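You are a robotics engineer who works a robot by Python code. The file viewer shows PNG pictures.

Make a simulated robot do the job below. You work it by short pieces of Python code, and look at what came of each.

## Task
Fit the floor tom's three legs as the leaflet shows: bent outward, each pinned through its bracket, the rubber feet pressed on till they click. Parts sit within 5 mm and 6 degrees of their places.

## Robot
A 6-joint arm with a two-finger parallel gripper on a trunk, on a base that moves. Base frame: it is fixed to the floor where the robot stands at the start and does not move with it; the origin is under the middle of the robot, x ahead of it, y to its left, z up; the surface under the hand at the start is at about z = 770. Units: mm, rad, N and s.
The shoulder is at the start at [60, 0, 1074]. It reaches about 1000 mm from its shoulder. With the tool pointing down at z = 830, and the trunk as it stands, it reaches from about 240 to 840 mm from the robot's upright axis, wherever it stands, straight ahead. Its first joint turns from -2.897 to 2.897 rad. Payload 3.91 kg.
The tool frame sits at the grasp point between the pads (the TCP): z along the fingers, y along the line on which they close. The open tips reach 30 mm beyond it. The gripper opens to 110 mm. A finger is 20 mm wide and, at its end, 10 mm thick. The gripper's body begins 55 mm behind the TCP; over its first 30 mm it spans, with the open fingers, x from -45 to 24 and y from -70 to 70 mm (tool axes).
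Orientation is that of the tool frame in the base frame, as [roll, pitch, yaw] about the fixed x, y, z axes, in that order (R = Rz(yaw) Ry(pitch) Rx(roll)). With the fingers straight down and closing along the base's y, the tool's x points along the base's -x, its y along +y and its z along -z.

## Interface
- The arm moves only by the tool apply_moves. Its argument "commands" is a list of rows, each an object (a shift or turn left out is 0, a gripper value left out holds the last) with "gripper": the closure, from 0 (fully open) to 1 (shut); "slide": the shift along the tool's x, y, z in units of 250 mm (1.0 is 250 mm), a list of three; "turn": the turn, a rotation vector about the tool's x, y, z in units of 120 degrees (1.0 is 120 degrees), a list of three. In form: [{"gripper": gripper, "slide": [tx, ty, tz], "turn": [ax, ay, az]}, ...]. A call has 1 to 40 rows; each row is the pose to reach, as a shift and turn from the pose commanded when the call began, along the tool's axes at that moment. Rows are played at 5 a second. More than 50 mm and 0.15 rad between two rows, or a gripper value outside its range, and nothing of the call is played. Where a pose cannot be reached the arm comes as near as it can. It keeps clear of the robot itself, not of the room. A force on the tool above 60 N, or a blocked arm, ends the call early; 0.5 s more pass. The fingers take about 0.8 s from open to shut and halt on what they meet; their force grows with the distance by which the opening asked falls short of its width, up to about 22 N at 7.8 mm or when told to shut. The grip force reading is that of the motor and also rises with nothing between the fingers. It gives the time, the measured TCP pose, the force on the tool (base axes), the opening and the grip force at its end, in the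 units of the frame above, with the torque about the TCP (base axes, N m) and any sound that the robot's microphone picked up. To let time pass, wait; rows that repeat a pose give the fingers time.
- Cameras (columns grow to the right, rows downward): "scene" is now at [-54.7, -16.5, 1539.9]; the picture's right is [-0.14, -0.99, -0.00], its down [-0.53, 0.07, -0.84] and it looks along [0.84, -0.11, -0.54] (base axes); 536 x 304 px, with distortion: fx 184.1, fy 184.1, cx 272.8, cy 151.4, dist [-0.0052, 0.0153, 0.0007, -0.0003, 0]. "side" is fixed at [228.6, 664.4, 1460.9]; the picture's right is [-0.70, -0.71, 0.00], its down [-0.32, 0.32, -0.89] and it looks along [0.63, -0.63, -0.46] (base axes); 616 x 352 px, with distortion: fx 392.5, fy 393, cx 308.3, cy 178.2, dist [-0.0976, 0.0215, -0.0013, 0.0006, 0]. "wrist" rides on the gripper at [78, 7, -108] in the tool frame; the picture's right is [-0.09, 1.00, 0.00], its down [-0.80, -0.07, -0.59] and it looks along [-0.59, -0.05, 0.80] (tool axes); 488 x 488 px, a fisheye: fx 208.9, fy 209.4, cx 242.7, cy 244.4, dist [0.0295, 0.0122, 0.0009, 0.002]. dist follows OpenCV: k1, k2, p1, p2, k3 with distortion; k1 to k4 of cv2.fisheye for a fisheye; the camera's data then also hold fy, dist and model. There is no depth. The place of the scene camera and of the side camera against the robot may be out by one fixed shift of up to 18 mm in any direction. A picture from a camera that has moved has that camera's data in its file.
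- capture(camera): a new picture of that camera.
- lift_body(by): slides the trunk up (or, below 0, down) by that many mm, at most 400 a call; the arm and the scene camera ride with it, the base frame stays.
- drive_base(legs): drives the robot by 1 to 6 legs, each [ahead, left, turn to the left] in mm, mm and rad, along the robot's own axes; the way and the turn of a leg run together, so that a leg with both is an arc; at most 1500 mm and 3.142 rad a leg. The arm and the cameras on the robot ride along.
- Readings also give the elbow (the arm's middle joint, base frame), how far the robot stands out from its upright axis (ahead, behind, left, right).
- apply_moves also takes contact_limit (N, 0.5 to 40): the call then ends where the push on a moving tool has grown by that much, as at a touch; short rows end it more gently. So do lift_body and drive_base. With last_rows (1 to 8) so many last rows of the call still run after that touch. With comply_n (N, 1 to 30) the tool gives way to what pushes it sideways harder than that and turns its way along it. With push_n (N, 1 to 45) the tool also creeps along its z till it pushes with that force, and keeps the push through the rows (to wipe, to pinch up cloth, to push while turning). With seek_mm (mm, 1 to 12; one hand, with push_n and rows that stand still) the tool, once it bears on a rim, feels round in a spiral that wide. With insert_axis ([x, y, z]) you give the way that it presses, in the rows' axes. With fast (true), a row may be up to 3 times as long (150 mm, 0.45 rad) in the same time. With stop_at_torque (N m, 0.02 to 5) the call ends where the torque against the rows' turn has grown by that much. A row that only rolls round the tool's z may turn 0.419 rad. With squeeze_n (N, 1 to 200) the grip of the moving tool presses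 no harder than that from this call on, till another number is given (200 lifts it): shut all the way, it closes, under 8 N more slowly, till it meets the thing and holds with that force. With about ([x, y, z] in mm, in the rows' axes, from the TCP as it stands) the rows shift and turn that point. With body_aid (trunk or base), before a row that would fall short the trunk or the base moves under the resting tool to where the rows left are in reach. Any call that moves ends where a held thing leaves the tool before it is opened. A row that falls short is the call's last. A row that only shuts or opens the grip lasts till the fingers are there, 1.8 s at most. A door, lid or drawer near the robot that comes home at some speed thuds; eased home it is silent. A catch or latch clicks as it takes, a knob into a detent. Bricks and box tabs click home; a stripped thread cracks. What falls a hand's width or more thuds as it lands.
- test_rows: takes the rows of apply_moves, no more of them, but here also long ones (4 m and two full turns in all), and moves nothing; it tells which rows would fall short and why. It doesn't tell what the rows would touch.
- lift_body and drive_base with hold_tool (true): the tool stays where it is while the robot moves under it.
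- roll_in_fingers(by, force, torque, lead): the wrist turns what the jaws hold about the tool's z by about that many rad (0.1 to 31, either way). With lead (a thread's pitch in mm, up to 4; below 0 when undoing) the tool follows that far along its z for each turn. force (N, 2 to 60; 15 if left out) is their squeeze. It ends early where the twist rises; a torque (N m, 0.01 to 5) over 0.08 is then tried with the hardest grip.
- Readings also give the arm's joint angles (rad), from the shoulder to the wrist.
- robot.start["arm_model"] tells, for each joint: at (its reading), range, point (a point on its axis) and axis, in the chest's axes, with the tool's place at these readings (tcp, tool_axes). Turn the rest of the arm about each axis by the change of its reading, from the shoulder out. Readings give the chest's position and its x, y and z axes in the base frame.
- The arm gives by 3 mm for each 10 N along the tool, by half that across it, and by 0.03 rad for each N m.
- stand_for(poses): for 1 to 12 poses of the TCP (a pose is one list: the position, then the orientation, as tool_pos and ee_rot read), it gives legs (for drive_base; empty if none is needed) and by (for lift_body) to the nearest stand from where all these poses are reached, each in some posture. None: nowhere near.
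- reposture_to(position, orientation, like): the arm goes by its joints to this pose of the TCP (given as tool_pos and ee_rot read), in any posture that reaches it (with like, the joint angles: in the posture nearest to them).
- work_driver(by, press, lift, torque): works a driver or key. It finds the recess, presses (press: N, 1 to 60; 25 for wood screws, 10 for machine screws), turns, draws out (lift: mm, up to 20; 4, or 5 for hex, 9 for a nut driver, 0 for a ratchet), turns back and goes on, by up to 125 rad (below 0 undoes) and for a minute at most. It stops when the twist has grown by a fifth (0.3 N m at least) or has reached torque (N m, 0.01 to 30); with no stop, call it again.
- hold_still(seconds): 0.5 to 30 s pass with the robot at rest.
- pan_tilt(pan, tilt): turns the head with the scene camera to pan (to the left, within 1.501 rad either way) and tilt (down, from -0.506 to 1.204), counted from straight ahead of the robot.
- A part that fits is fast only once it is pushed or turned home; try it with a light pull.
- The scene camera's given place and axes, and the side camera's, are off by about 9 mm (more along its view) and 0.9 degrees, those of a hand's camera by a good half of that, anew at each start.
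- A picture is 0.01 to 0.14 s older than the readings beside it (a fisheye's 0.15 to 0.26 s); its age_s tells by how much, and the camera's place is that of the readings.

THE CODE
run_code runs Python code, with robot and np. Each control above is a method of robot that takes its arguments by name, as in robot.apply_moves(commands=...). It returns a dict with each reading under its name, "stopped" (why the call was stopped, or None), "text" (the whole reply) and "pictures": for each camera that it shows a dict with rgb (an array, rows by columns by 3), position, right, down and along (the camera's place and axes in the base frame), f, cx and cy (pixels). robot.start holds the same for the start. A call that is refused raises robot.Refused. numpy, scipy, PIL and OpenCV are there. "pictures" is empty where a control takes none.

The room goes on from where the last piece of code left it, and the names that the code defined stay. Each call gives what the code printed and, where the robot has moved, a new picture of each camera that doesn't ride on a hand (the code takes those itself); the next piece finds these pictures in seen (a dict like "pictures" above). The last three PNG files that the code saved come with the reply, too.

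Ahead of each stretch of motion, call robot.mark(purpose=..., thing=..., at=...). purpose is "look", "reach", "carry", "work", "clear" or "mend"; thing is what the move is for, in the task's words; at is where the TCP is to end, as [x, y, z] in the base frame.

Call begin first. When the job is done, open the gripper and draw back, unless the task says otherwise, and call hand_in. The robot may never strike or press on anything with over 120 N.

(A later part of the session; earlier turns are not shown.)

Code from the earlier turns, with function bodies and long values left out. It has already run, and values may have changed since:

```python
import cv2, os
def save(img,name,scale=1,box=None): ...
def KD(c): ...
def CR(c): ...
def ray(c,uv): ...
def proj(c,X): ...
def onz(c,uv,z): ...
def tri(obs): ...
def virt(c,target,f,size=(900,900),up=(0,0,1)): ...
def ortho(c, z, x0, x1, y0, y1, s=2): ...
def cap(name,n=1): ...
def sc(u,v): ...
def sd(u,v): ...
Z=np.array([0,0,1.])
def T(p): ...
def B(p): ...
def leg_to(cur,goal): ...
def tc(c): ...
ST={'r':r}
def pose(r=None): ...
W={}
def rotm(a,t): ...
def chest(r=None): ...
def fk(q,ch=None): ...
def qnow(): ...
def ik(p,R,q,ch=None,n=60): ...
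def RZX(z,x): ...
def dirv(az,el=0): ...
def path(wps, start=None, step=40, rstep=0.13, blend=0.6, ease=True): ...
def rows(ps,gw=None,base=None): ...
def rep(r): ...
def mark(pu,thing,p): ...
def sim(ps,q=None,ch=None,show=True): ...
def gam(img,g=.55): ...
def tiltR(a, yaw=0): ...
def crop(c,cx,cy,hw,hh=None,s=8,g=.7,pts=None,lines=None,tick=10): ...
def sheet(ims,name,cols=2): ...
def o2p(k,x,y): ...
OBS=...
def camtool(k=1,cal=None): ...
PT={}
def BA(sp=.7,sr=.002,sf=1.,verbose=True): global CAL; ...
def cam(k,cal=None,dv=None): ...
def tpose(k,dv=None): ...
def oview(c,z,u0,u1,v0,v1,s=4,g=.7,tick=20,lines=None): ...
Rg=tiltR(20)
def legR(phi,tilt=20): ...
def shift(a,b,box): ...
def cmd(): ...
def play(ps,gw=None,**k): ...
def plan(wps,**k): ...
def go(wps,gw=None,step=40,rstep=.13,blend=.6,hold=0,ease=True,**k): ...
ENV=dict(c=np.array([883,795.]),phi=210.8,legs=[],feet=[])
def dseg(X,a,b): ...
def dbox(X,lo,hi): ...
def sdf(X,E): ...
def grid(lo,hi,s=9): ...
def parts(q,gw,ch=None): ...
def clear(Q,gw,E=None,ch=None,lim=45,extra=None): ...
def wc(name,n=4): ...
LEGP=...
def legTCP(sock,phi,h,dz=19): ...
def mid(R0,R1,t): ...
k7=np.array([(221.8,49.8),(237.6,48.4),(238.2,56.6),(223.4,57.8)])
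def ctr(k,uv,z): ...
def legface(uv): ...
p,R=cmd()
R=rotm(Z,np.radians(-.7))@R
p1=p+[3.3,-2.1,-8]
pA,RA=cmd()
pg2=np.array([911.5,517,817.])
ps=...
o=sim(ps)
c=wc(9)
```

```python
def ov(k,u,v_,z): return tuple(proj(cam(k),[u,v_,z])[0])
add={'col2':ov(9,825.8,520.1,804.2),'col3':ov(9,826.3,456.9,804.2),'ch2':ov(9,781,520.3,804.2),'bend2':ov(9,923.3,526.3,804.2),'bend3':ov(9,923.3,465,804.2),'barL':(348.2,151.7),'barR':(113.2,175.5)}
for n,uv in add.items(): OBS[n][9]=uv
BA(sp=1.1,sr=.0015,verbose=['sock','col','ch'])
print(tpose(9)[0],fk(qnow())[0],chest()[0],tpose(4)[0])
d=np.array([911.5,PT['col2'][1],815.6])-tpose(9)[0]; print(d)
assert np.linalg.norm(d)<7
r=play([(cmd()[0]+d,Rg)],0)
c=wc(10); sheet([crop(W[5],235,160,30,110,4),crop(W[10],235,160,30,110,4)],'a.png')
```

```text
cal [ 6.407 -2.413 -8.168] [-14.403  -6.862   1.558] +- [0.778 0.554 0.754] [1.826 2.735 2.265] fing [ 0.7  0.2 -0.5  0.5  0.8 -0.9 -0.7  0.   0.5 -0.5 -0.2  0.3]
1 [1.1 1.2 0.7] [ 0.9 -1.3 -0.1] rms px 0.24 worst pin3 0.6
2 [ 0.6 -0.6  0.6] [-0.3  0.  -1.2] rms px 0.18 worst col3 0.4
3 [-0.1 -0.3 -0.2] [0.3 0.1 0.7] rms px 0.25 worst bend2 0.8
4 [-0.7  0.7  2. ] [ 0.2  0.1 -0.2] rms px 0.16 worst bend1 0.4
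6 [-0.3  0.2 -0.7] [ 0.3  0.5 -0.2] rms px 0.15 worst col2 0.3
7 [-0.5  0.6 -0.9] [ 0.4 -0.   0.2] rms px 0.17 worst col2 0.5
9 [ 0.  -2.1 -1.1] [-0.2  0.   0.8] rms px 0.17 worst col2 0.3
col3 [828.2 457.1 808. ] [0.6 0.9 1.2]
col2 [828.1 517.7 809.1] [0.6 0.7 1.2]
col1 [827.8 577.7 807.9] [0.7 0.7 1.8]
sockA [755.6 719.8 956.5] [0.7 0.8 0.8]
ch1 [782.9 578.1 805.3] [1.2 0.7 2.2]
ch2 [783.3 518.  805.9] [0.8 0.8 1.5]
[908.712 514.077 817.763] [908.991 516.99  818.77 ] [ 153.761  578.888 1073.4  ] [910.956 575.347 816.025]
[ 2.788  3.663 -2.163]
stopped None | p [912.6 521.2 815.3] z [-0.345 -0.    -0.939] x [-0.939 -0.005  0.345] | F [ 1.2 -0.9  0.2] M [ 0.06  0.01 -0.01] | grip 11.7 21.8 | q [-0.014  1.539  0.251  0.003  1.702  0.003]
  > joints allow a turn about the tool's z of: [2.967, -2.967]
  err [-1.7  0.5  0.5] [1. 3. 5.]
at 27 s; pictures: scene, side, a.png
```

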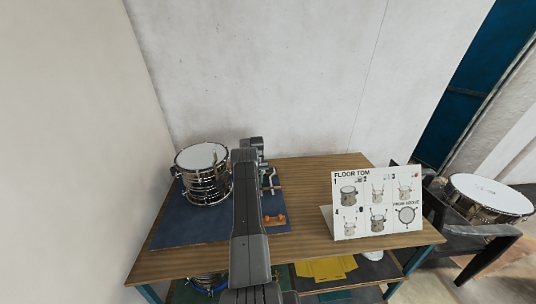

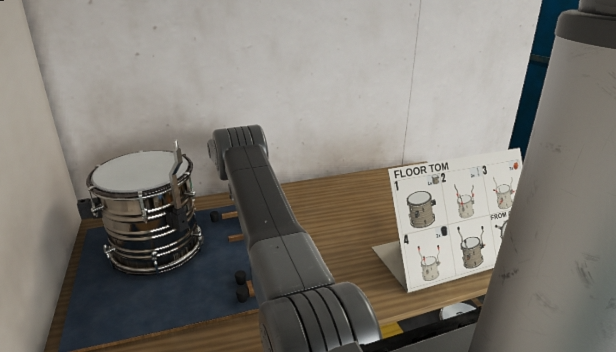

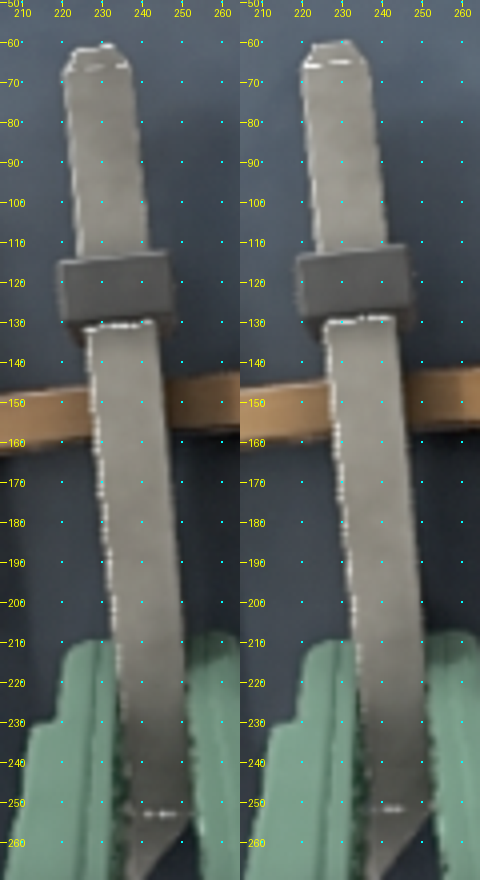

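```python
ZS=956.5
def legTCP(sock,phi,h,dz=16.5):
    R=legR(phi); return np.array([sock[0],sock[1],ZS+83.5+h])-dz*R[:,2],R
print(legTCP(PT['sockA'],210.3,0)[0])
sC=np.r_[ENV['c'],0]+149*dirv(330.4); goal=legTCP(sC,330.4,95)
ps=plan([((908,518,880),Rg),((935,560,1050),mid(Rg,goal[1],.4)),((975,640,1140),mid(Rg,goal[1],.8)),goal]); o=sim(ps); clear(o,12,extra=(LEGP,8))
ps2=path([legTCP(sC,330.4,0)],start=goal); o2=sim(ps2,o[-1,:6]); clear(o2,12)
print(robot.test_rows(commands=rows(ps+ps2,0,cmd()))['text'])
```

```text
[ 747.825  733.14  1045.643]
[[-0.01  1.52  0.26  0.    1.71  0.01  0.  ]
 [-0.01  1.37  0.38  0.02  1.68 -0.03  0.  ]
 [-0.01  1.21  0.53  0.1   1.52 -0.17  0.  ]
 [ 0.01  1.08  0.62  0.22  1.39 -0.33  0.  ]
 [ 0.02  0.99  0.66  0.36  1.29 -0.51  0.  ]
 [ 0.03  0.95  0.69  0.53  1.19 -0.71  0.  ]
 [ 0.04  0.93  0.69  0.73  1.13 -0.93  0.  ]
 [ 0.04  0.95  0.66  0.95  1.1  -1.16  0.  ]
 [ 0.02  1.01  0.6   1.16  1.09 -1.39  0.  ]] [ 0.02  1.03  0.58  1.2   1.09 -1.43  0.  ] max e 0.0001 max dq [0.01 0.09 0.08 0.12 0.08 0.13]
  clear: held-lug 10@14, held-drum 15@16, fing-table 16@0, held-table 22@0, elbow-legA 32@0, fore-drum 43@0, fore-lug 43@0
[[ 0.02  1.04  0.6   1.21  1.08 -1.46  0.  ]
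 [ 0.02  1.08  0.62  1.24  1.07 -1.53  0.  ]
 [ 0.02  1.11  0.64  1.27  1.05 -1.58  0.  ]
 [ 0.02  1.13  0.64  1.28  1.05 -1.61  0.  ]] [ 0.02  1.13  0.64  1.28  1.05 -1.61  0.  ] max e 0.0 max dq [0.   0.04 0.02 0.03 0.02 0.06]
  clear: fing-drum 9@3, body-drum 18@3, body-lug 23@3, fing-lug 33@3
every row is in reach
at 27 s; pictures: scene, side
```

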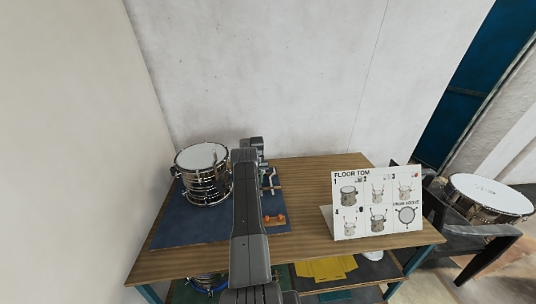

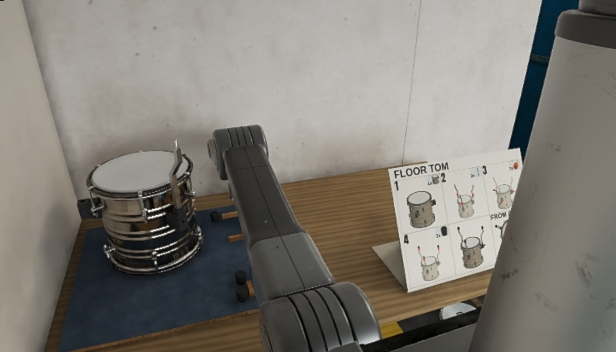

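```python
ps=plan([((908,518,880),Rg),((945,555,1050),mid(Rg,goal[1],.42)),((1003,635,1140),mid(Rg,goal[1],.88)),goal]); o=sim(ps,show=False); clear(o,12,extra=(LEGP,8)); print(o[:,6].max(),o[:,2].min())
assert o[:,6].max()<1e-3
mark('carry','leg',legTCP(sC,330.4,0)[0])
r=play(ps,0)
c=wc(11); save(c['rgb'],'w.png',2)
sheet([crop(W[11],230,40,40,40,10,.5)],'a.png')
```

```text
clear: held-drum 16@17, fing-table 17@0, held-table 22@0, elbow-legA 32@0, held-lug 33@15, fore-drum 43@0, fore-lug 44@0
5.01255043115873e-05 0.25579825909045495
stopped None | p [1007.5  706.6 1141.5] z [ 0.462  0.818 -0.344] x [-0.171 -0.298 -0.939] | F [-0.1 -0.  -2.2] M [-0.01  0.03  0.01] | grip 11.7 21.6 | q [ 0.016  1.03   0.579  1.196  1.094 -1.428]
  > joints allow a turn about the tool's z of: [4.363, -1.571]
  err [ 1.6 -1.7  0.9] [-1.  3.  2.]
at 31 s; pictures: scene, side, w.png, a.png
```

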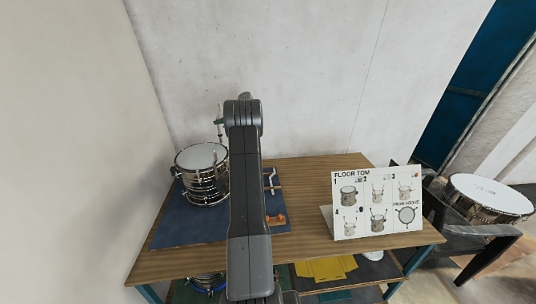

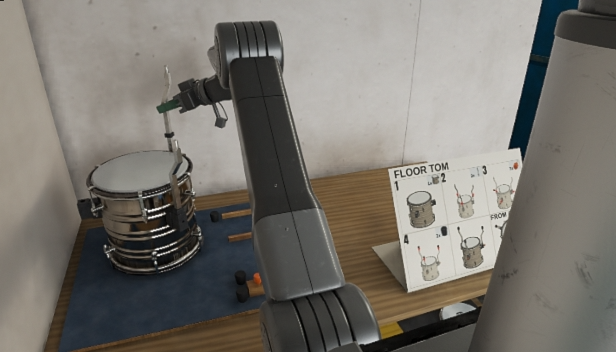

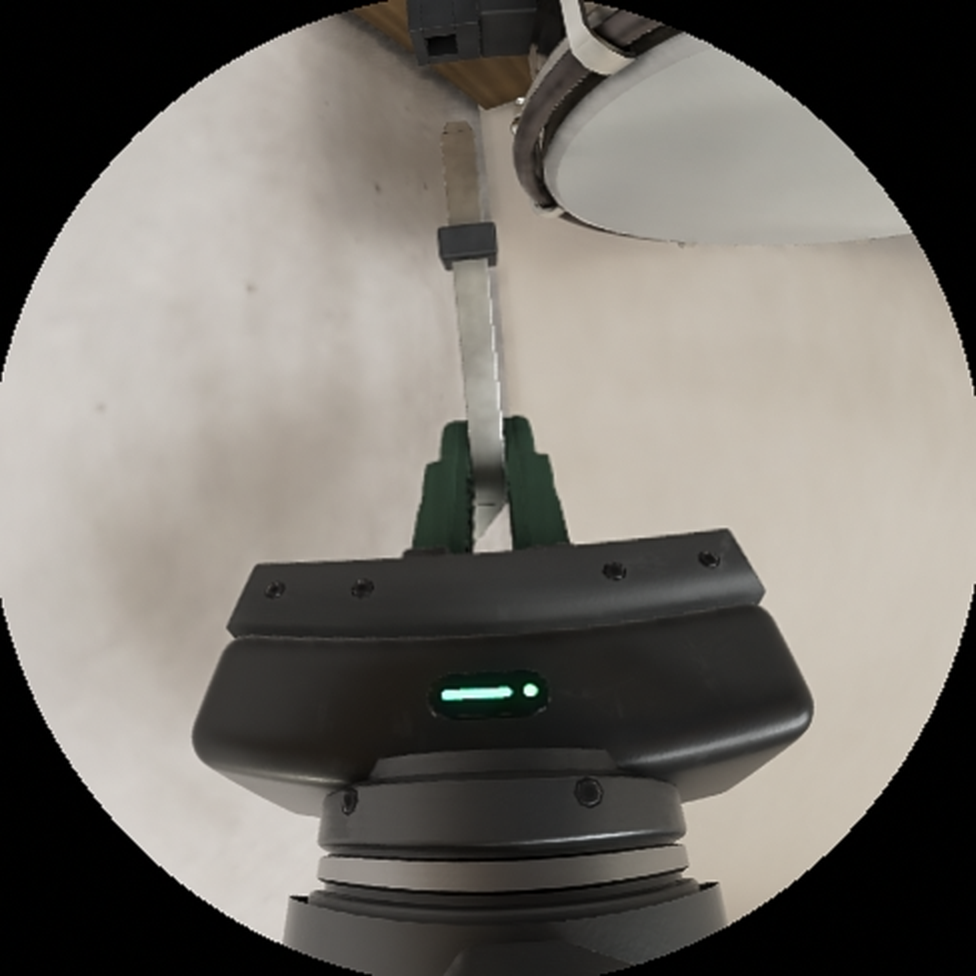

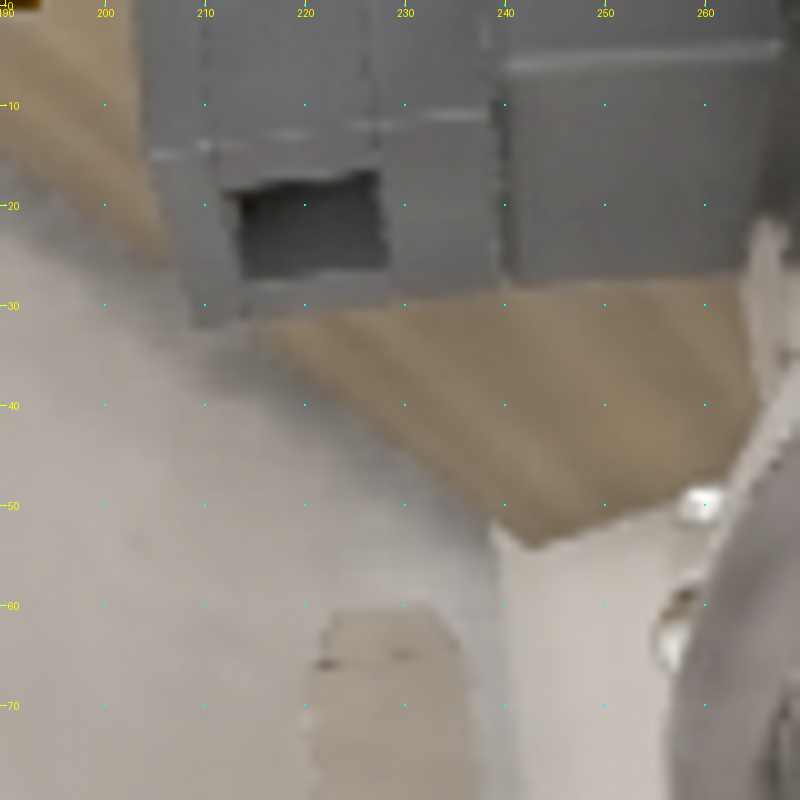

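```python
p4,R4=tpose(4); ztop=np.mean([PT['ch1'][2],PT['ch2'][2],PT['col1'][2]-3.5,PT['col2'][2]-3.5]); ct=camtool()
tipT=legface((228.4,65.3))
def sockoff(k,uv,tipT):
    X=onz(cam(k),uv,ZS); p,R=tpose(k); t=p+R@tipT
    print('sock',X.mean(0),[ (float(np.linalg.norm(X[i]-X[i-1]).round(1)),float(np.degrees(np.arctan2(*(X[i]-X[i-1])[1::-1])).round(1))) for i in range(4)],'tip',t); return X.mean(0)-t
print('check first',sockoff(7,k7,legface((228.9,66.4))))
k11=[(211.8,18.5),(227.4,16.6),(228.3,26),(213.6,27.8)]
d=sockoff(11,k11,tipT); print(d)
assert np.linalg.norm(d[:2])<14
p,R=cmd(); r=go([(p+[d[0],d[1],-37],R)],0,step=25)
c=wc(12); sheet([crop(W[12],232,45,40,45,9,.5),crop(W[7],232,45,40,45,9,.5)],'a.png')
```

```text
sock [755.786 719.761 956.5  ] [(11.9, 121.3), (12.0, 29.2), (12.0, -58.8), (12.0, -151.5)] tip [752.144 722.397 975.156]
check first [  3.642  -2.635 -18.656]
sock [1022.418  726.675  956.5  ] [(12.5, -120.7), (12.8, 150.0), (12.5, 59.5), (12.8, -29.8)] tip [1015.176  721.38  1011.821]
[  7.242   5.296 -55.321]
stopped None | p [1012.3  715.7 1105.1] z [ 0.464  0.816 -0.345] x [-0.172 -0.299 -0.939] | F [-0.2  1.5 -2.6] M [ 0.   -0.01  0.  ] | grip 11.7 22.0 | q [ 0.007  1.08   0.579  1.22   1.066 -1.478]
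  > joints allow a turn about the tool's z of: [4.363, -1.396]
  err [-0.9  2.2  1.5] [-2.  3. -1.]
at 32 s; pictures: scene, side, a.png
```

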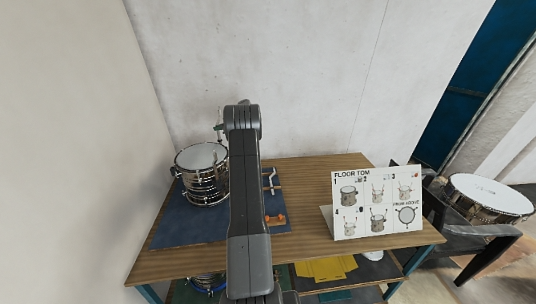

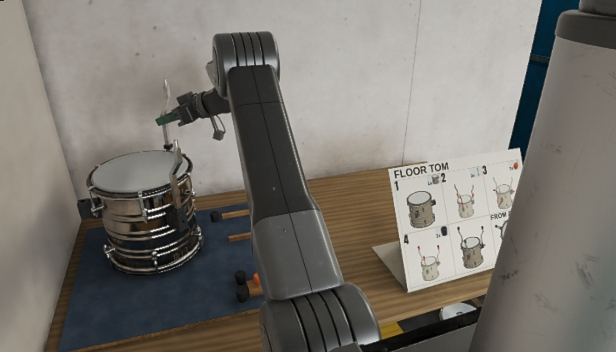

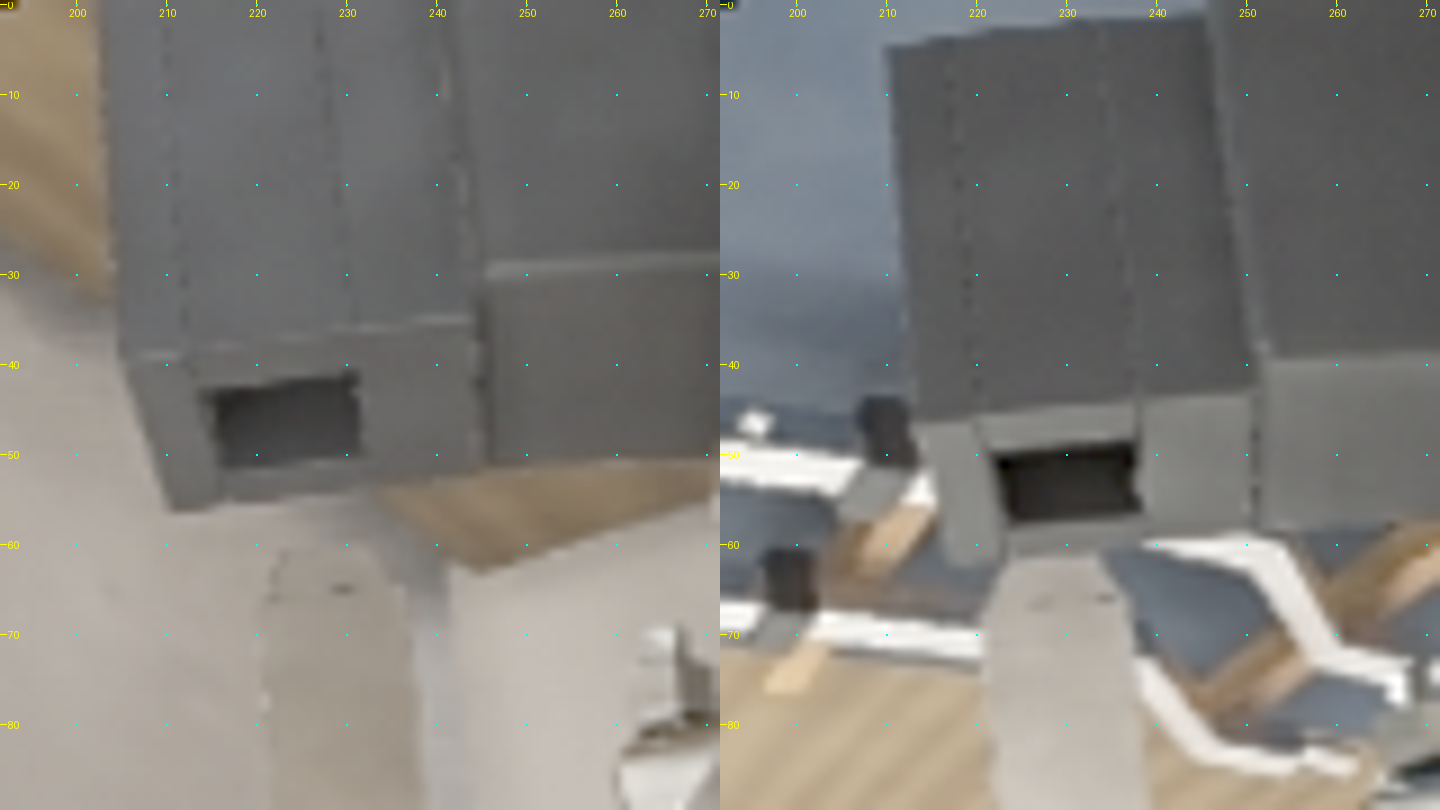

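```python
k12=[(214,43),(231.2,40.8),(231.6,50),(216,51.6)]
d=sockoff(12,k12,tipT); print(d, 'rad',d@dirv(330),'tan',d@dirv(60))
for k,uv in((7,[(212.6,46.4),(250.8,43)]),(12,[(204.8,39.3),(244.2,34.8)]),(11,[(204,15.2),(239,10.8)]),(6,[(210,3.4),(245.8,0.3)])):
    X=onz(cam(k),uv,ZS); print(k,np.linalg.norm(X[0]-X[1]),np.degrees(np.arctan2(*(X[0]-X[1])[1::-1])))
print(tri([(cam(11),ctr(11,k11,ZS)),(cam(12),ctr(12,k12,ZS)),(cam(3),ctr(3,[(414,374.3),(419.6,374.6),(427.6,365.6),(422,365.2)],ZS))]))
print(tpose(11)[0],tpose(12)[0],fk(W[11]['q'])[0],fk(W[12]['q'])[0],fk(W[7]['q'])[0],tpose(7)[0])
```

```text
sock [1020.559  725.132  956.5  ] [(11.8, -120.1), (12.5, 150.9), (12.3, 58.0), (12.1, -31.5)] tip [1020.485  730.145  975.607]
[  0.074  -5.014 -19.107] rad 2.5709968210762337 tan -4.304875987694032
7 28.007844125456295 -150.21164374066478
12 27.629808925645044 -30.01855007643687
11 27.853036260724537 -29.27776181306953
6 27.69148935207425 -150.4442051018239
(array([1022.532,  726.992,  955.155]), [0.7880546562242225, 0.8125372588066795, 0.6803796083039514])
[1007.35   706.933 1141.54 ] [1012.677  715.878 1105.347] [1005.84   708.71  1141.543] [1012.512  716.198 1105.96 ] [ 744.279  734.492 1105.436] [ 743.306  736.086 1103.878]
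at 32 s; pictures: none, as the robot has not moved
```

```python
p,R=cmd(); R=rotm(Z,np.radians(-.3))@R; p1=p+2.7*dirv(330)-2.6*dirv(60)-8*Z
ps=[(p1,R)]+[(p1-Z*d,R) for d in np.linspace(5,55,11)]
r=play(ps,0,contact_limit=9)
c=wc(13); save(c['rgb'],'w.png',2)
```

```text
stopped stopped in row 12: the force on the tool changed by as much as was asked; the commanded pose now lies on the row's line, as far along as the tool got | p [1013.3  710.9 1047.8] z [ 0.461  0.821 -0.337] x [-0.169 -0.291 -0.941] | F [ 0.7  1.8 -0.6] M [0.08 0.02 0.04] | grip 11.7 21.8 | q [ 0.019  1.152  0.602  1.279  1.051 -1.588]
  > joints allow a turn about the tool's z of: [4.538, -1.396]
  > stopped in row 12: the force on the tool changed by as much as was asked; the commanded pose now lies on the row's line, as far along as the tool got
  err [-0.9  1.   7.2] [7. 1. 8.]
at 36 s; pictures: scene, side, w.png
```

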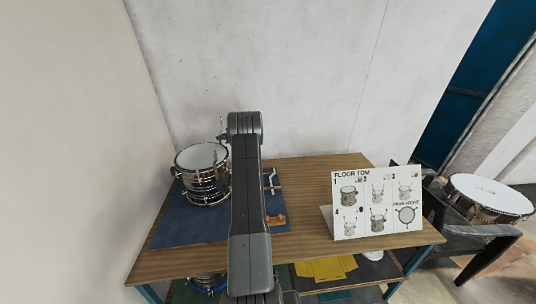

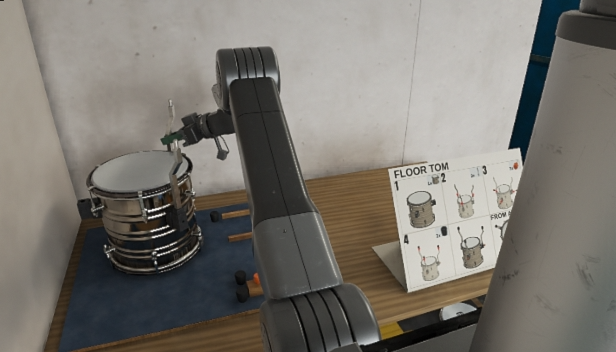

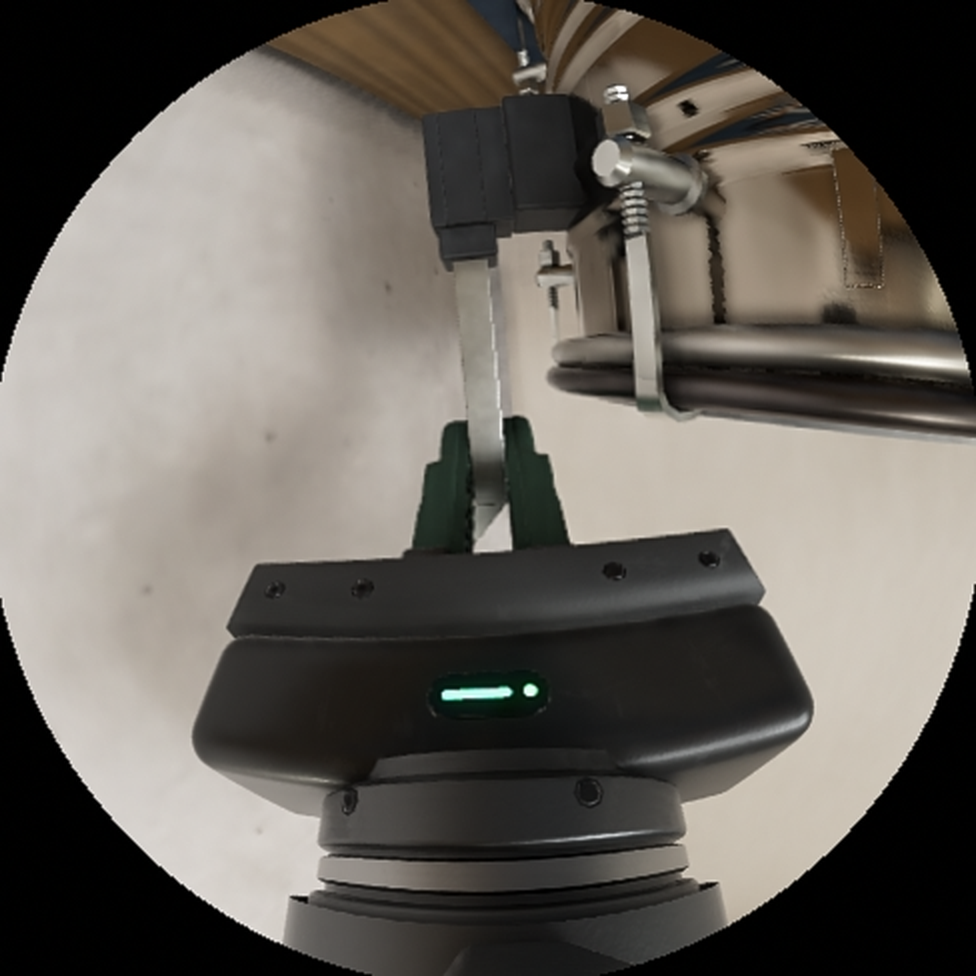

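```python
ST['cmd']=(np.r_[ps[-1][0][:2],1044.3],ps[-1][1])
RS=154.
ENV.update(c=np.array([887.3,799.3]),phi=210.6,legs=['A','C'])
C0=np.array([887.3,799.3,0]); CMD0=cmd(); E_=105
def turned(deg,c0,phi,pR,e=E_,rad=lambda t:0):
    # drum turned by deg while dragged at angle phi; rad(t): radial mm per rad of turn
    c=c0.copy(); n=max(2,int(abs(deg)*2))
    for i in range(n):
        t=(i+.5)/n*deg; da=np.radians(deg/n); c+=e*da*dirv(phi+t+90)+rad(t)*abs(da)*dirv(phi+t)
    Rz=rotm(Z,np.radians(deg)); return (c+Rz@(pR[0]-c0),Rz@pR[1]),c
S13=tc(cap('side',4))
mark('work','floor tom',turned(-115,C0,330.6,CMD0)[0][0])
ps=[turned(-a,C0,330.6,CMD0)[0] for a in(1,2,3,4)]
r=play(ps,0,contact_limit=18)
c=wc(14); S14=tc(cap('side',4))
sheet([crop(W[13],340,130,140,130,2),crop(W[14],340,130,140,130,2),crop(S13,150,190,90,100,3),crop(S14,150,190,90,100,3)],'a.png')
```

```text
stopped None | p [1004.9  697.5 1047.5] z [ 0.522  0.782 -0.341] x [-0.182 -0.288 -0.94 ] | F [6.7 4.5 4.1] M [-0.1  -0.25  0.02] | grip 11.8 22.3 | q [ 0.031  1.098  0.714  1.314  0.972 -1.644]
  > joints allow a turn about the tool's z of: [4.538, -1.222]
  err [1.1 2.4 3.2] [-4. -8.  6.]
at 37 s; pictures: scene, side, a.png
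```

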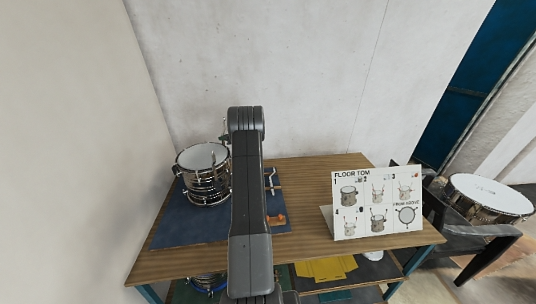

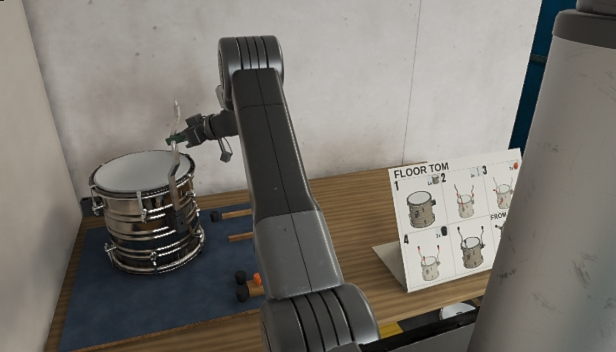

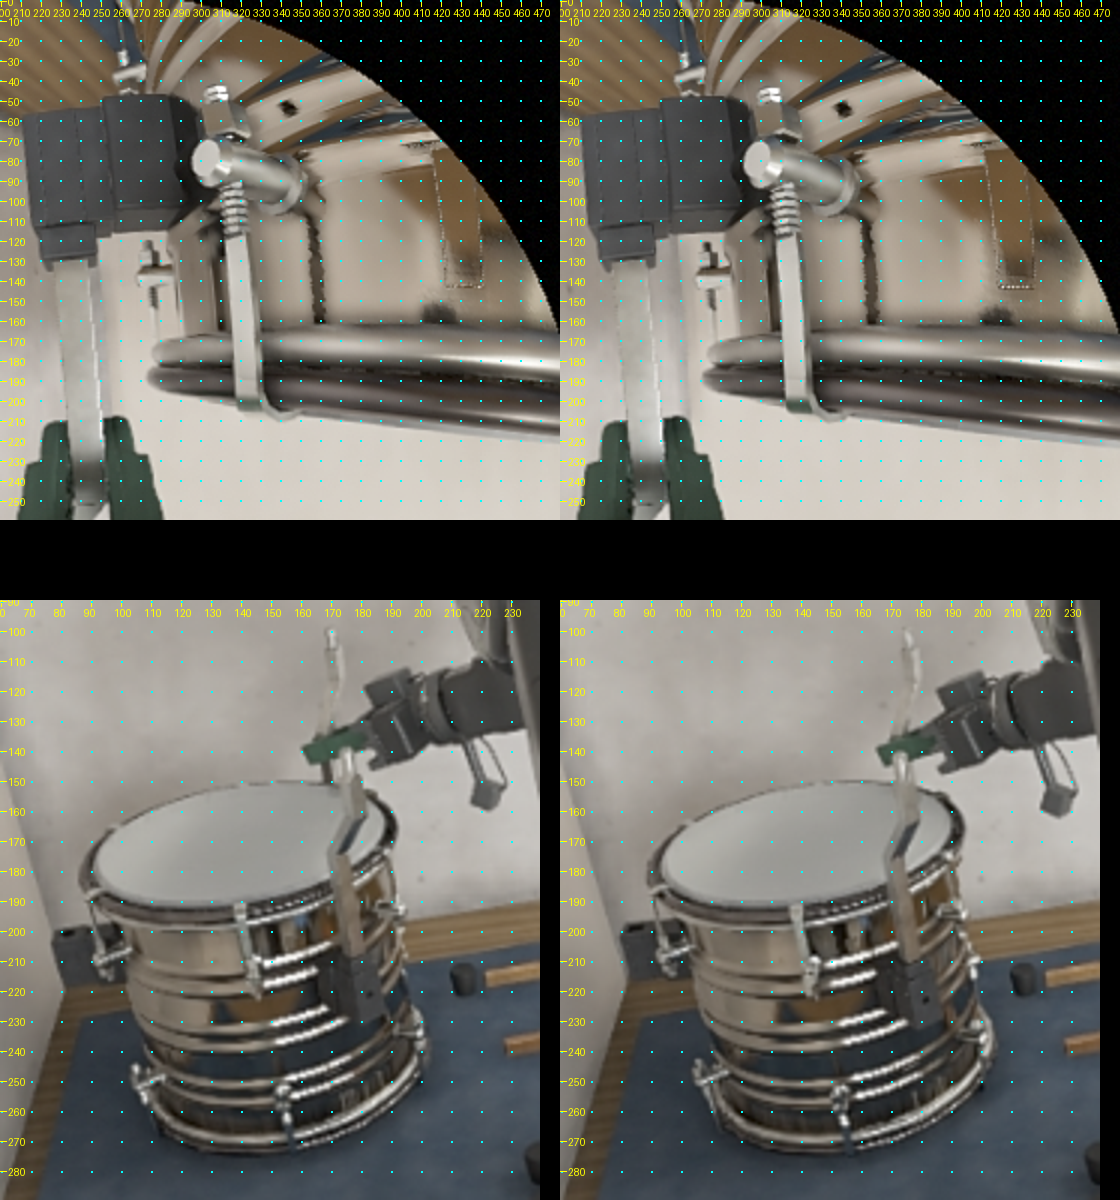

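```python
g=lambda c:cv2.cvtColor(c['rgb'],cv2.COLOR_RGB2GRAY).astype(np.float32)
print(shift(g(S13),g(S14),(84,148,135,186)),shift(g(S13),g(S14),(108,255,150,278)),shift(g(S13),g(S14),(165,245,205,278)))
def simturn(angs,c0,phi,pR,q,rad=lambda t:0,e=E_,every=2,ch=None):
    for i,a in enumerate(angs):
        (p,R),c=turned(a,c0,phi,pR,e,rad); q,er=ik(p,R,q,ch)
        if i%every==0:
            print(a,c[:2].round(),p.round(),q.round(2),round(er,4),end=''); clear(q,12,dict(ENV,c=c[:2],phi=phi-120+a),ch=ch,lim=50)
    return q
simturn(np.arange(-5,-126,-5),C0,330.6,CMD0,qnow())
```

```text
(array([ 2.509, -0.306], dtype=float32), 0.935) (array([ 2.496, -0.084], dtype=float32), 0.918) (array([2.211, 0.012], dtype=float32), 0.954)
-5 [882. 792.] [1001.  691. 1044.] [ 0.04  1.09  0.73  1.32  0.96 -1.64] 0.0  clear: fing-legC -7@0, fing-drum 13@0, body-drum 17@0, body-lug 22@0, fing-lug 34@0, body-legC 44@0, flange-lug 49@0
-15 [871. 777.] [ 970.  658. 1044.] [ 0.07  0.98  0.96  1.44  0.81 -1.76] 0.0  clear: fing-legC -7@0, fing-drum 13@0, body-drum 17@0, body-lug 22@0, fing-lug 34@0, body-legC 44@0, flange-lug 49@0
-25 [857. 765.] [ 934.  631. 1044.] [ 0.11  0.88  1.17  1.61  0.67 -1.92] 0.0  clear: fing-legC -7@0, fing-drum 13@0, body-drum 17@0, body-lug 22@0, fing-lug 34@0, body-legC 44@0, flange-lug 49@0
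-35 [841. 756.] [ 894.  610. 1044.] [ 0.13  0.8   1.37  1.87  0.57 -2.14] 0.0  clear: fing-legC -7@0, fing-drum 13@0, body-drum 17@0, body-lug 22@0, fing-lug 34@0, body-legC 44@0, flange-lug 49@0
-45 [824. 750.] [ 851.  597. 1044.] [ 0.16  0.72  1.57  2.24  0.52 -2.47] 0.0  clear: fing-legC -7@0, fing-drum 13@0, body-drum 17@0, body-lug 22@0, fing-lug 34@0, body-legC 44@0, flange-lug 49@0
-55 [806. 746.] [ 806.  591. 1044.] [ 0.16  0.67  1.78  2.69  0.57 -2.84] 0.0  clear: fing-legC -7@0, fing-drum 13@0, body-drum 17@0, body-lug 22@0, fing-lug 34@0, body-legC 44@0, flange-lug 49@0
-65 [788. 746.] [ 760.  593. 1044.] [ 0.1   0.62  1.99  2.86  0.68 -3.  ] 0.2101  clear: fing-drum -12@0, fing-legC 4@0, body-drum 5@0, fing-lug 11@0, body-lug 28@0, flange-drum 50@0
-75 [770. 749.] [ 716.  603. 1044.] [ 0.    0.57  2.19  2.86  0.8  -3.  ] 0.5672  clear: fing-drum -21@0, fing-lug 5@0
-85 [752. 755.] [ 674.  621. 1044.] [-0.15  0.51  2.4   2.86  0.92 -3.  ] 0.9795  clear: fing-drum 38@0
-95 [737. 764.] [ 636.  646. 1044.] [-0.37  0.42  2.63  2.86  1.03 -3.  ] 1.463  clear: 
-105 [722. 776.] [ 603.  676. 1044.] [-0.74  0.47  2.65  2.86  1.4  -3.  ] 2.0513  clear: 
-115 [710. 790.] [ 576.  713. 1044.] [-1.11  0.55  2.65  2.86  1.54 -3.  ] 2.5925  clear: 
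-125 [701. 805.] [ 555.  753. 1044.] [-0.89  0.21  2.65  2.86  0.56 -3.  ] 2.3783  clear:
at 37 s; pictures: none, as the robot has not moved
```

```python
CH0=(np.array([152.8,579.3,1073.]),rotm(Z,-.005))
def CH(dz): return (CH0[0]+dz*Z,CH0[1])
for dz in(-260,-330,-400):
    q=qnow()
    for s in np.linspace(0,dz,8): q,e=ik(*cmd(),q,CH(s))
    print('dz',dz,q,e); 
    simturn(np.arange(-5,-126,-5),C0,330.6,CMD0,q,ch=CH(dz),rad=lambda t:-25,every=2)
```

```text
dz -260 [ 0.011  0.913  0.375  1.033  1.164 -1.07 ] 3.460233959400836e-05
-5 [881. 793.] [ 999.  693. 1044.] [ 0.01  0.89  0.42  1.03  1.14 -1.08] 0.0  clear: fing-legC -7@0, fing-drum 13@0, body-drum 17@0, body-lug 22@0, fing-lug 34@0, body-legC 44@0, flange-lug 49@0
-15 [866. 781.] [ 965.  662. 1044.] [ 0.03  0.72  0.71  1.01  0.94 -1.11] 0.0  clear: fing-legC -7@0, fing-drum 13@0, body-drum 17@0, body-lug 22@0, fing-lug 34@0, body-legC 44@0, flange-lug 49@0
-25 [849. 773.] [ 926.  638. 1044.] [ 0.02  0.58  0.94  0.98  0.74 -1.08] 0.0  clear: fing-legC -7@0, fing-drum 13@0, body-drum 17@0, body-lug 22@0, fing-lug 34@0, body-legC 44@0, flange-lug 49@0
-35 [831. 767.] [ 884.  621. 1044.] [-0.01  0.44  1.15  0.89  0.54 -0.97] 0.0001  clear: fing-legC -7@0, fing-drum 13@0, body-drum 17@0, body-lug 22@0, fing-lug 34@0, body-legC 44@0, flange-lug 49@0
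-45 [812. 765.] [ 839.  612. 1044.] [-0.09  0.32  1.35  0.6   0.31 -0.64] 0.0  clear: fing-legC -7@0, fing-drum 13@0, body-drum 17@0, body-lug 22@0, fing-lug 34@0, body-legC 44@0, flange-lug 49@0
-55 [793. 766.] [ 793.  610. 1044.] [-0.19  0.23  1.68 -0.61  0.07  0.64] 0.0896  clear: fing-legC -5@0, fing-drum -2@0, body-drum 9@0, body-lug 17@0, fing-lug 20@0, flange-lug 42@0, flange-drum 44@0, body-legC 44@0
-65 [775. 770.] [ 748.  617. 1044.] [ 0.05  0.11  1.65 -2.86 -0.15  3.  ] 0.1853  clear: fing-legC -7@0, body-legC 38@0, fing-drum 38@0
-75 [758. 777.] [ 704.  631. 1044.] [-0.05 -0.03  1.61 -2.86 -0.27  3.  ] 0.5392  clear: body-legC 50@0
-85 [742. 787.] [ 664.  653. 1044.] [-0.22 -0.19  1.6  -2.86 -0.36  3.  ] 1.0012  clear: 
-95 [728. 800.] [ 628.  682. 1044.] [-0.48 -0.41  1.62 -2.86 -0.45  3.  ] 1.5754  clear: 
-105 [717. 815.] [ 598.  716. 1044.] [-0.82 -0.75  1.7  -2.86 -0.55  3.  ] 2.2504  clear: 
-115 [708. 832.] [ 574.  755. 1044.] [-0.71 -0.78  1.69 -2.86 -0.49  3.  ] 2.1058  clear: 
-125 [703. 850.] [ 557.  797. 1044.] [-0.34 -0.81  1.65 -2.86 -0.33  3.  ] 2.0913  clear: 
dz -330 [ 0.006  0.942  0.139  0.966  1.272 -0.882] 6.221253544524638e-07
-5 [881. 793.] [ 999.  693. 1044.] [ 0.01  0.91  0.2   0.96  1.24 -0.9 ] 0.0  clear: fing-legC -7@0, fing-drum 13@0, body-drum 17@0, body-lug 22@0, fing-lug 34@0, body-legC 44@0, flange-lug 49@0
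-15 [866. 781.] [ 965.  662. 1044.] [ 0.02  0.72  0.54  0.92  1.03 -0.93] 0.0001  clear: fing-legC -7@0, fing-drum 13@0, body-drum 17@0, body-lug 22@0, fing-lug 34@0, body-legC 45@0, flange-lug 49@0
-25 [849. 773.] [ 926.  638. 1044.] [ 0.01  0.56  0.8   0.84  0.84 -0.89] 0.0  clear: fing-legC -7@0, fing-drum 13@0, body-drum 17@0, body-lug 22@0, fing-lug 34@0, body-legC 44@0, flange-lug 49@0
-35 [831. 767.] [ 884.  621. 1044.] [-0.02  0.41  1.02  0.7   0.64 -0.75] 0.0001  clear: fing-legC -7@0, fing-drum 13@0, body-drum 17@0, body-lug 22@0, fing-lug 34@0, body-legC 44@0, flange-lug 49@0
-45 [812. 765.] [ 839.  612. 1044.] [-0.1   0.29  1.23  0.38  0.43 -0.41] 0.0  clear: fing-legC -7@0, fing-drum 13@0, body-drum 17@0, body-lug 22@0, fing-lug 34@0, body-legC 44@0, flange-lug 49@0
-55 [793. 766.] [ 793.  610. 1044.] [-0.2   0.18  1.48 -0.36  0.27  0.39] 0.0  clear: fing-legC -7@0, fing-drum 13@0, body-drum 17@0, body-lug 22@0, fing-lug 34@0, body-legC 44@0, flange-lug 49@0
-65 [775. 770.] [ 748.  617. 1044.] [-0.25  0.1   1.67 -1.07  0.35  1.16] 0.0  clear: fing-legC -7@0, fing-drum 13@0, body-drum 17@0, body-lug 22@0, fing-lug 34@0, body-legC 44@0, flange-lug 49@0
-75 [758. 777.] [ 704.  631. 1044.] [-0.39  0.04  1.73 -1.25  0.63  1.44] 0.0  clear: fing-legC -7@0, fing-drum 13@0, body-drum 17@0, body-lug 22@0, fing-lug 34@0, body-legC 44@0, flange-lug 49@0
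-85 [742. 787.] [ 664.  653. 1044.] [-0.57  0.03  1.75 -1.28  0.97  1.58] 0.0  clear: fing-legC -7@0, fing-drum 13@0, body-drum 17@0, body-lug 22@0, fing-lug 34@0, body-legC 44@0, flange-lug 49@0
-95 [728. 800.] [ 628.  682. 1044.] [-0.75  0.07  1.71 -1.26  1.3   1.69] 0.0  clear: fing-legC -7@0, fing-drum 13@0, body-drum 17@0, body-lug 22@0, fing-lug 34@0, body-legC 44@0, flange-lug 49@0
-105 [717. 815.] [ 598.  716. 1044.] [-0.9   0.15  1.63 -1.21  1.6   1.8 ] 0.0  clear: fing-legC -7@0, fing-drum 13@0, body-drum 17@0, body-lug 22@0, fing-lug 34@0, body-legC 44@0, flange-lug 49@0
-115 [708. 832.] [ 574.  755. 1044.] [-0.99  0.25  1.5  -1.14  1.85  1.89] 0.0  clear: fing-legC -7@0, fing-drum 13@0, body-drum 17@0, body-lug 22@0, fing-lug 34@0, body-legC 44@0, flange-lug 49@0
-125 [703. 850.] [ 557.  797. 1044.] [-1.05  0.38  1.34 -1.07  2.01  1.96] 0.0781  clear: fing-legC -5@0, fing-drum 0@0, body-drum 15@0, body-lug 21@0, fore-wallL 23@0, wrist-wallL 24@0, fing-lug 27@0, body-legC 43@0, flange-lug 46@0, flange-drum 48@0
dz -400 [ 0.002  1.019  0.035  0.914  1.426 -0.662] 0.42702500139101046
-5 [881. 793.] [ 999.  693. 1044.] [ 0.    0.99  0.03  0.9   1.4  -0.67] 0.3405  clear: body-drum -16@0, fing-brC -12@0, fing-legC -10@0, body-lug -5@0, fing-drum 9@0, fing-lug 13@0, flange-lug 19@0, upper-table 25@0, flange-drum 35@0, body-legC 36@0, wrist-lug 40@0, elbow-pins 46@0, wrist-drum 48@0
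-15 [866. 781.] [ 965.  662. 1044.] [ 0.01  0.75  0.31  0.83  1.16 -0.75] 0.0  clear: fing-legC -7@0, fing-drum 13@0, body-drum 17@0, body-lug 22@0, fing-lug 34@0, body-legC 44@0, flange-lug 49@0
-25 [849. 773.] [ 926.  638. 1044.] [ 0.    0.57  0.61  0.73  0.96 -0.72] 0.0001  clear: fing-legC -7@0, fing-drum 13@0, body-drum 17@0, body-lug 22@0, fing-lug 34@0, body-legC 44@0, flange-lug 49@0
-35 [831. 767.] [ 884.  621. 1044.] [-0.03  0.41  0.85  0.57  0.77 -0.58] 0.0001  clear: fing-legC -7@0, fing-drum 13@0, body-drum 17@0, body-lug 22@0, fing-lug 34@0, body-legC 44@0, flange-lug 49@0
-45 [812. 765.] [ 839.  612. 1044.] [-0.11  0.28  1.07  0.27  0.6  -0.28] 0.0  clear: fing-legC -7@0, fing-drum 13@0, body-drum 17@0, body-lug 22@0, fing-lug 34@0, body-legC 44@0, flange-lug 49@0
-55 [793. 766.] [ 793.  610. 1044.] [-0.2   0.17  1.28 -0.22  0.48  0.24] 0.0  clear: fing-legC -7@0, fing-drum 13@0, body-drum 17@0, body-lug 22@0, fing-lug 34@0, body-legC 44@0, flange-lug 49@0
-65 [775. 770.] [ 748.  617. 1044.] [-0.3   0.08  1.45 -0.74  0.54  0.8 ] 0.0  clear: fing-legC -7@0, fing-drum 13@0, body-drum 17@0, body-lug 22@0, fing-lug 34@0, body-legC 44@0, flange-lug 49@0
-75 [758. 777.] [ 704.  631. 1044.] [-0.43  0.03  1.53 -1.04  0.76  1.16] 0.0  clear: fing-legC -7@0, fing-drum 13@0, body-drum 17@0, body-lug 22@0, fing-lug 34@0, body-legC 44@0, flange-lug 49@0
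-85 [742. 787.] [ 664.  653. 1044.] [-0.59  0.01  1.55 -1.17  1.06  1.36] 0.0001  clear: fing-legC -7@0, fing-drum 13@0, body-drum 17@0, body-lug 22@0, fing-lug 34@0, body-legC 44@0, flange-lug 49@0
-95 [728. 800.] [ 628.  682. 1044.] [-0.76  0.05  1.52 -1.21  1.38  1.5 ] 0.0  clear: fing-legC -7@0, fing-drum 13@0, body-drum 17@0, body-lug 22@0, fing-lug 34@0, body-legC 44@0, flange-lug 49@0
-105 [717. 815.] [ 598.  716. 1044.] [-0.89  0.13  1.44 -1.22  1.66  1.61] 0.0  clear: fing-legC -7@0, fing-drum 13@0, body-drum 17@0, body-lug 22@0, fing-lug 34@0, body-legC 44@0, flange-lug 49@0
-115 [708. 832.] [ 574.  755. 1044.] [-0.99  0.24  1.32 -1.2   1.92  1.7 ] 0.0  clear: fing-legC -7@0, fing-drum 13@0, body-drum 17@0, body-lug 22@0, fing-lug 34@0, body-legC 44@0, flange-lug 49@0
-125 [703. 850.] [ 557.  797. 1044.] [-1.04  0.38  1.15 -1.18  2.01  1.76] 0.1645  clear: fing-drum -3@0, fing-legC 1@0, fore-wallL 15@0, body-drum 16@0, wrist-wallL 23@0, body-lug 23@0, fing-lug 26@0, body-legC 41@0, flange-drum 46@0, flange-lug 46@0
at 37 s; pictures: none, as the robot has not moved
```

```python
for dz,rd in((-350,0),(-350,-12),(-380,0)):
    rad=lambda t:rd
    a1=[turned(a,C0,330.6,CMD0,rad=rad)[0] for a in(-10,-16,-22)]
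    up=[(a1[-1][0]-dz*Z*s,a1[-1][1]) for s in np.linspace(.125,1,8)]
    a2=[turned(a,C0,330.6,CMD0,rad=rad)[0] for a in np.arange(-26,-119,-4)]; a2=[(p-dz*Z,R) for p,R in a2]
    print(dz,rd,robot.test_rows(commands=rows(a1+up+a2,0,cmd()))['text'])
    o=sim(a1+up+a2,ch=CH0)
```

```text
-350 0 every row is in reach
[[ 0.06  1.04  0.84  1.37  0.88 -1.7   0.  ]
 [ 0.07  0.79  1.06  1.36  0.71 -1.6   0.  ]
 [ 0.04  0.64  0.84  0.99  0.82 -1.08  0.  ]
 [ 0.01  0.51  0.83  0.75  0.79 -0.79  0.  ]
 [-0.07  0.3   1.17  0.36  0.49 -0.39  0.  ]
 [-0.19  0.14  1.53 -0.67  0.34  0.72  0.  ]
 [-0.36  0.03  1.68 -1.18  0.68  1.35  0.  ]
 [-0.64  0.02  1.69 -1.25  1.2   1.59  0.  ]
 [-0.87  0.13  1.59 -1.2   1.68  1.77  0.  ]] [-0.95  0.21  1.5  -1.15  1.88  1.84  0.  ] max e 0.0001 max dq [0.07 0.07 0.13 0.3  0.13 0.32]
-350 -12 every row is in reach
[[ 0.06  1.04  0.85  1.37  0.88 -1.7   0.  ]
 [ 0.07  0.78  1.07  1.37  0.7  -1.61  0.  ]
 [ 0.03  0.63  0.86  0.99  0.81 -1.08  0.  ]
 [ 0.    0.49  0.85  0.75  0.78 -0.78  0.  ]
 [-0.09  0.28  1.19  0.33  0.47 -0.35  0.  ]
 [-0.22  0.12  1.55 -0.74  0.35  0.8   0.  ]
 [-0.4   0.02  1.69 -1.2   0.72  1.38  0.  ]
 [-0.69  0.04  1.68 -1.25  1.24  1.61  0.  ]
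 [-0.91  0.16  1.56 -1.19  1.71  1.78  0.  ]] [-0.98  0.25  1.46 -1.14  1.91  1.85  0.  ] max e 0.0001 max dq [0.07 0.07 0.14 0.31 0.13 0.33]
-380 0 every row is in reach
[[ 0.06  1.04  0.84  1.37  0.88 -1.7   0.  ]
 [ 0.07  0.78  1.06  1.34  0.71 -1.58  0.  ]
 [ 0.03  0.63  0.8   0.94  0.85 -1.02  0.  ]
 [ 0.01  0.51  0.76  0.7   0.84 -0.71  0.  ]
 [-0.07  0.3   1.1   0.32  0.56 -0.33  0.  ]
 [-0.21  0.13  1.43 -0.55  0.43  0.59  0.  ]
 [-0.37  0.02  1.6  -1.09  0.73  1.24  0.  ]
 [-0.64  0.02  1.61 -1.22  1.23  1.51  0.  ]
 [-0.87  0.12  1.51 -1.21  1.7   1.69  0.  ]] [-0.95  0.2   1.42 -1.18  1.91  1.76  0.  ] max e 0.0001 max dq [0.07 0.07 0.13 0.24 0.13 0.26]
at 37 s; pictures: scene, side
```

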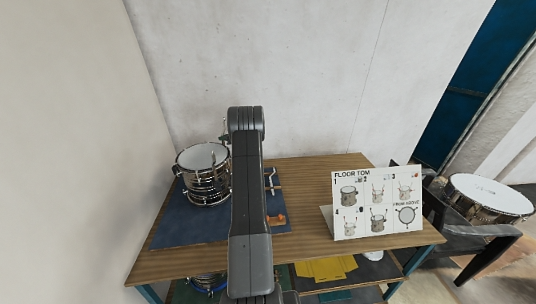

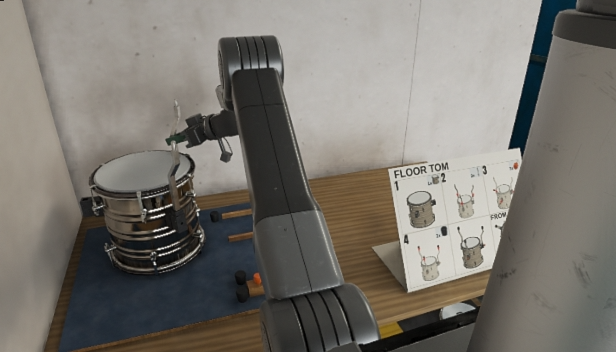

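```python
rad=lambda t:-12
CMD0=(CMD0[0]+.8*Z,CMD0[1])
ps=[turned(a,C0,330.6,CMD0,rad=rad)[0] for a in np.arange(-6,-24.1,-2)]
r=play(ps,0,contact_limit=16)
c=wc(15); S15=tc(cap('side',4))
sheet([crop(W[13],340,130,140,130,2,tick=20),crop(W[15],340,130,140,130,2,tick=20),crop(S13,160,190,90,100,3),crop(S15,160,190,90,100,3)],'a.png')
```

```text
stopped None | p [ 937.   635.8 1047.3] z [ 0.762  0.553 -0.337] x [-0.267 -0.206 -0.941] | F [ 9.2 -2.1 -0.2] M [-0.25 -0.23  0.02] | grip 11.8 22.0 | q [ 0.096  0.885  1.161  1.607  0.677 -1.92 ]
  > joints allow a turn about the tool's z of: [4.887, -1.047]
  err [ 2.8 -0.7  2.2] [ -5. -10.   1.]
at 41 s; pictures: scene, side, a.png
```

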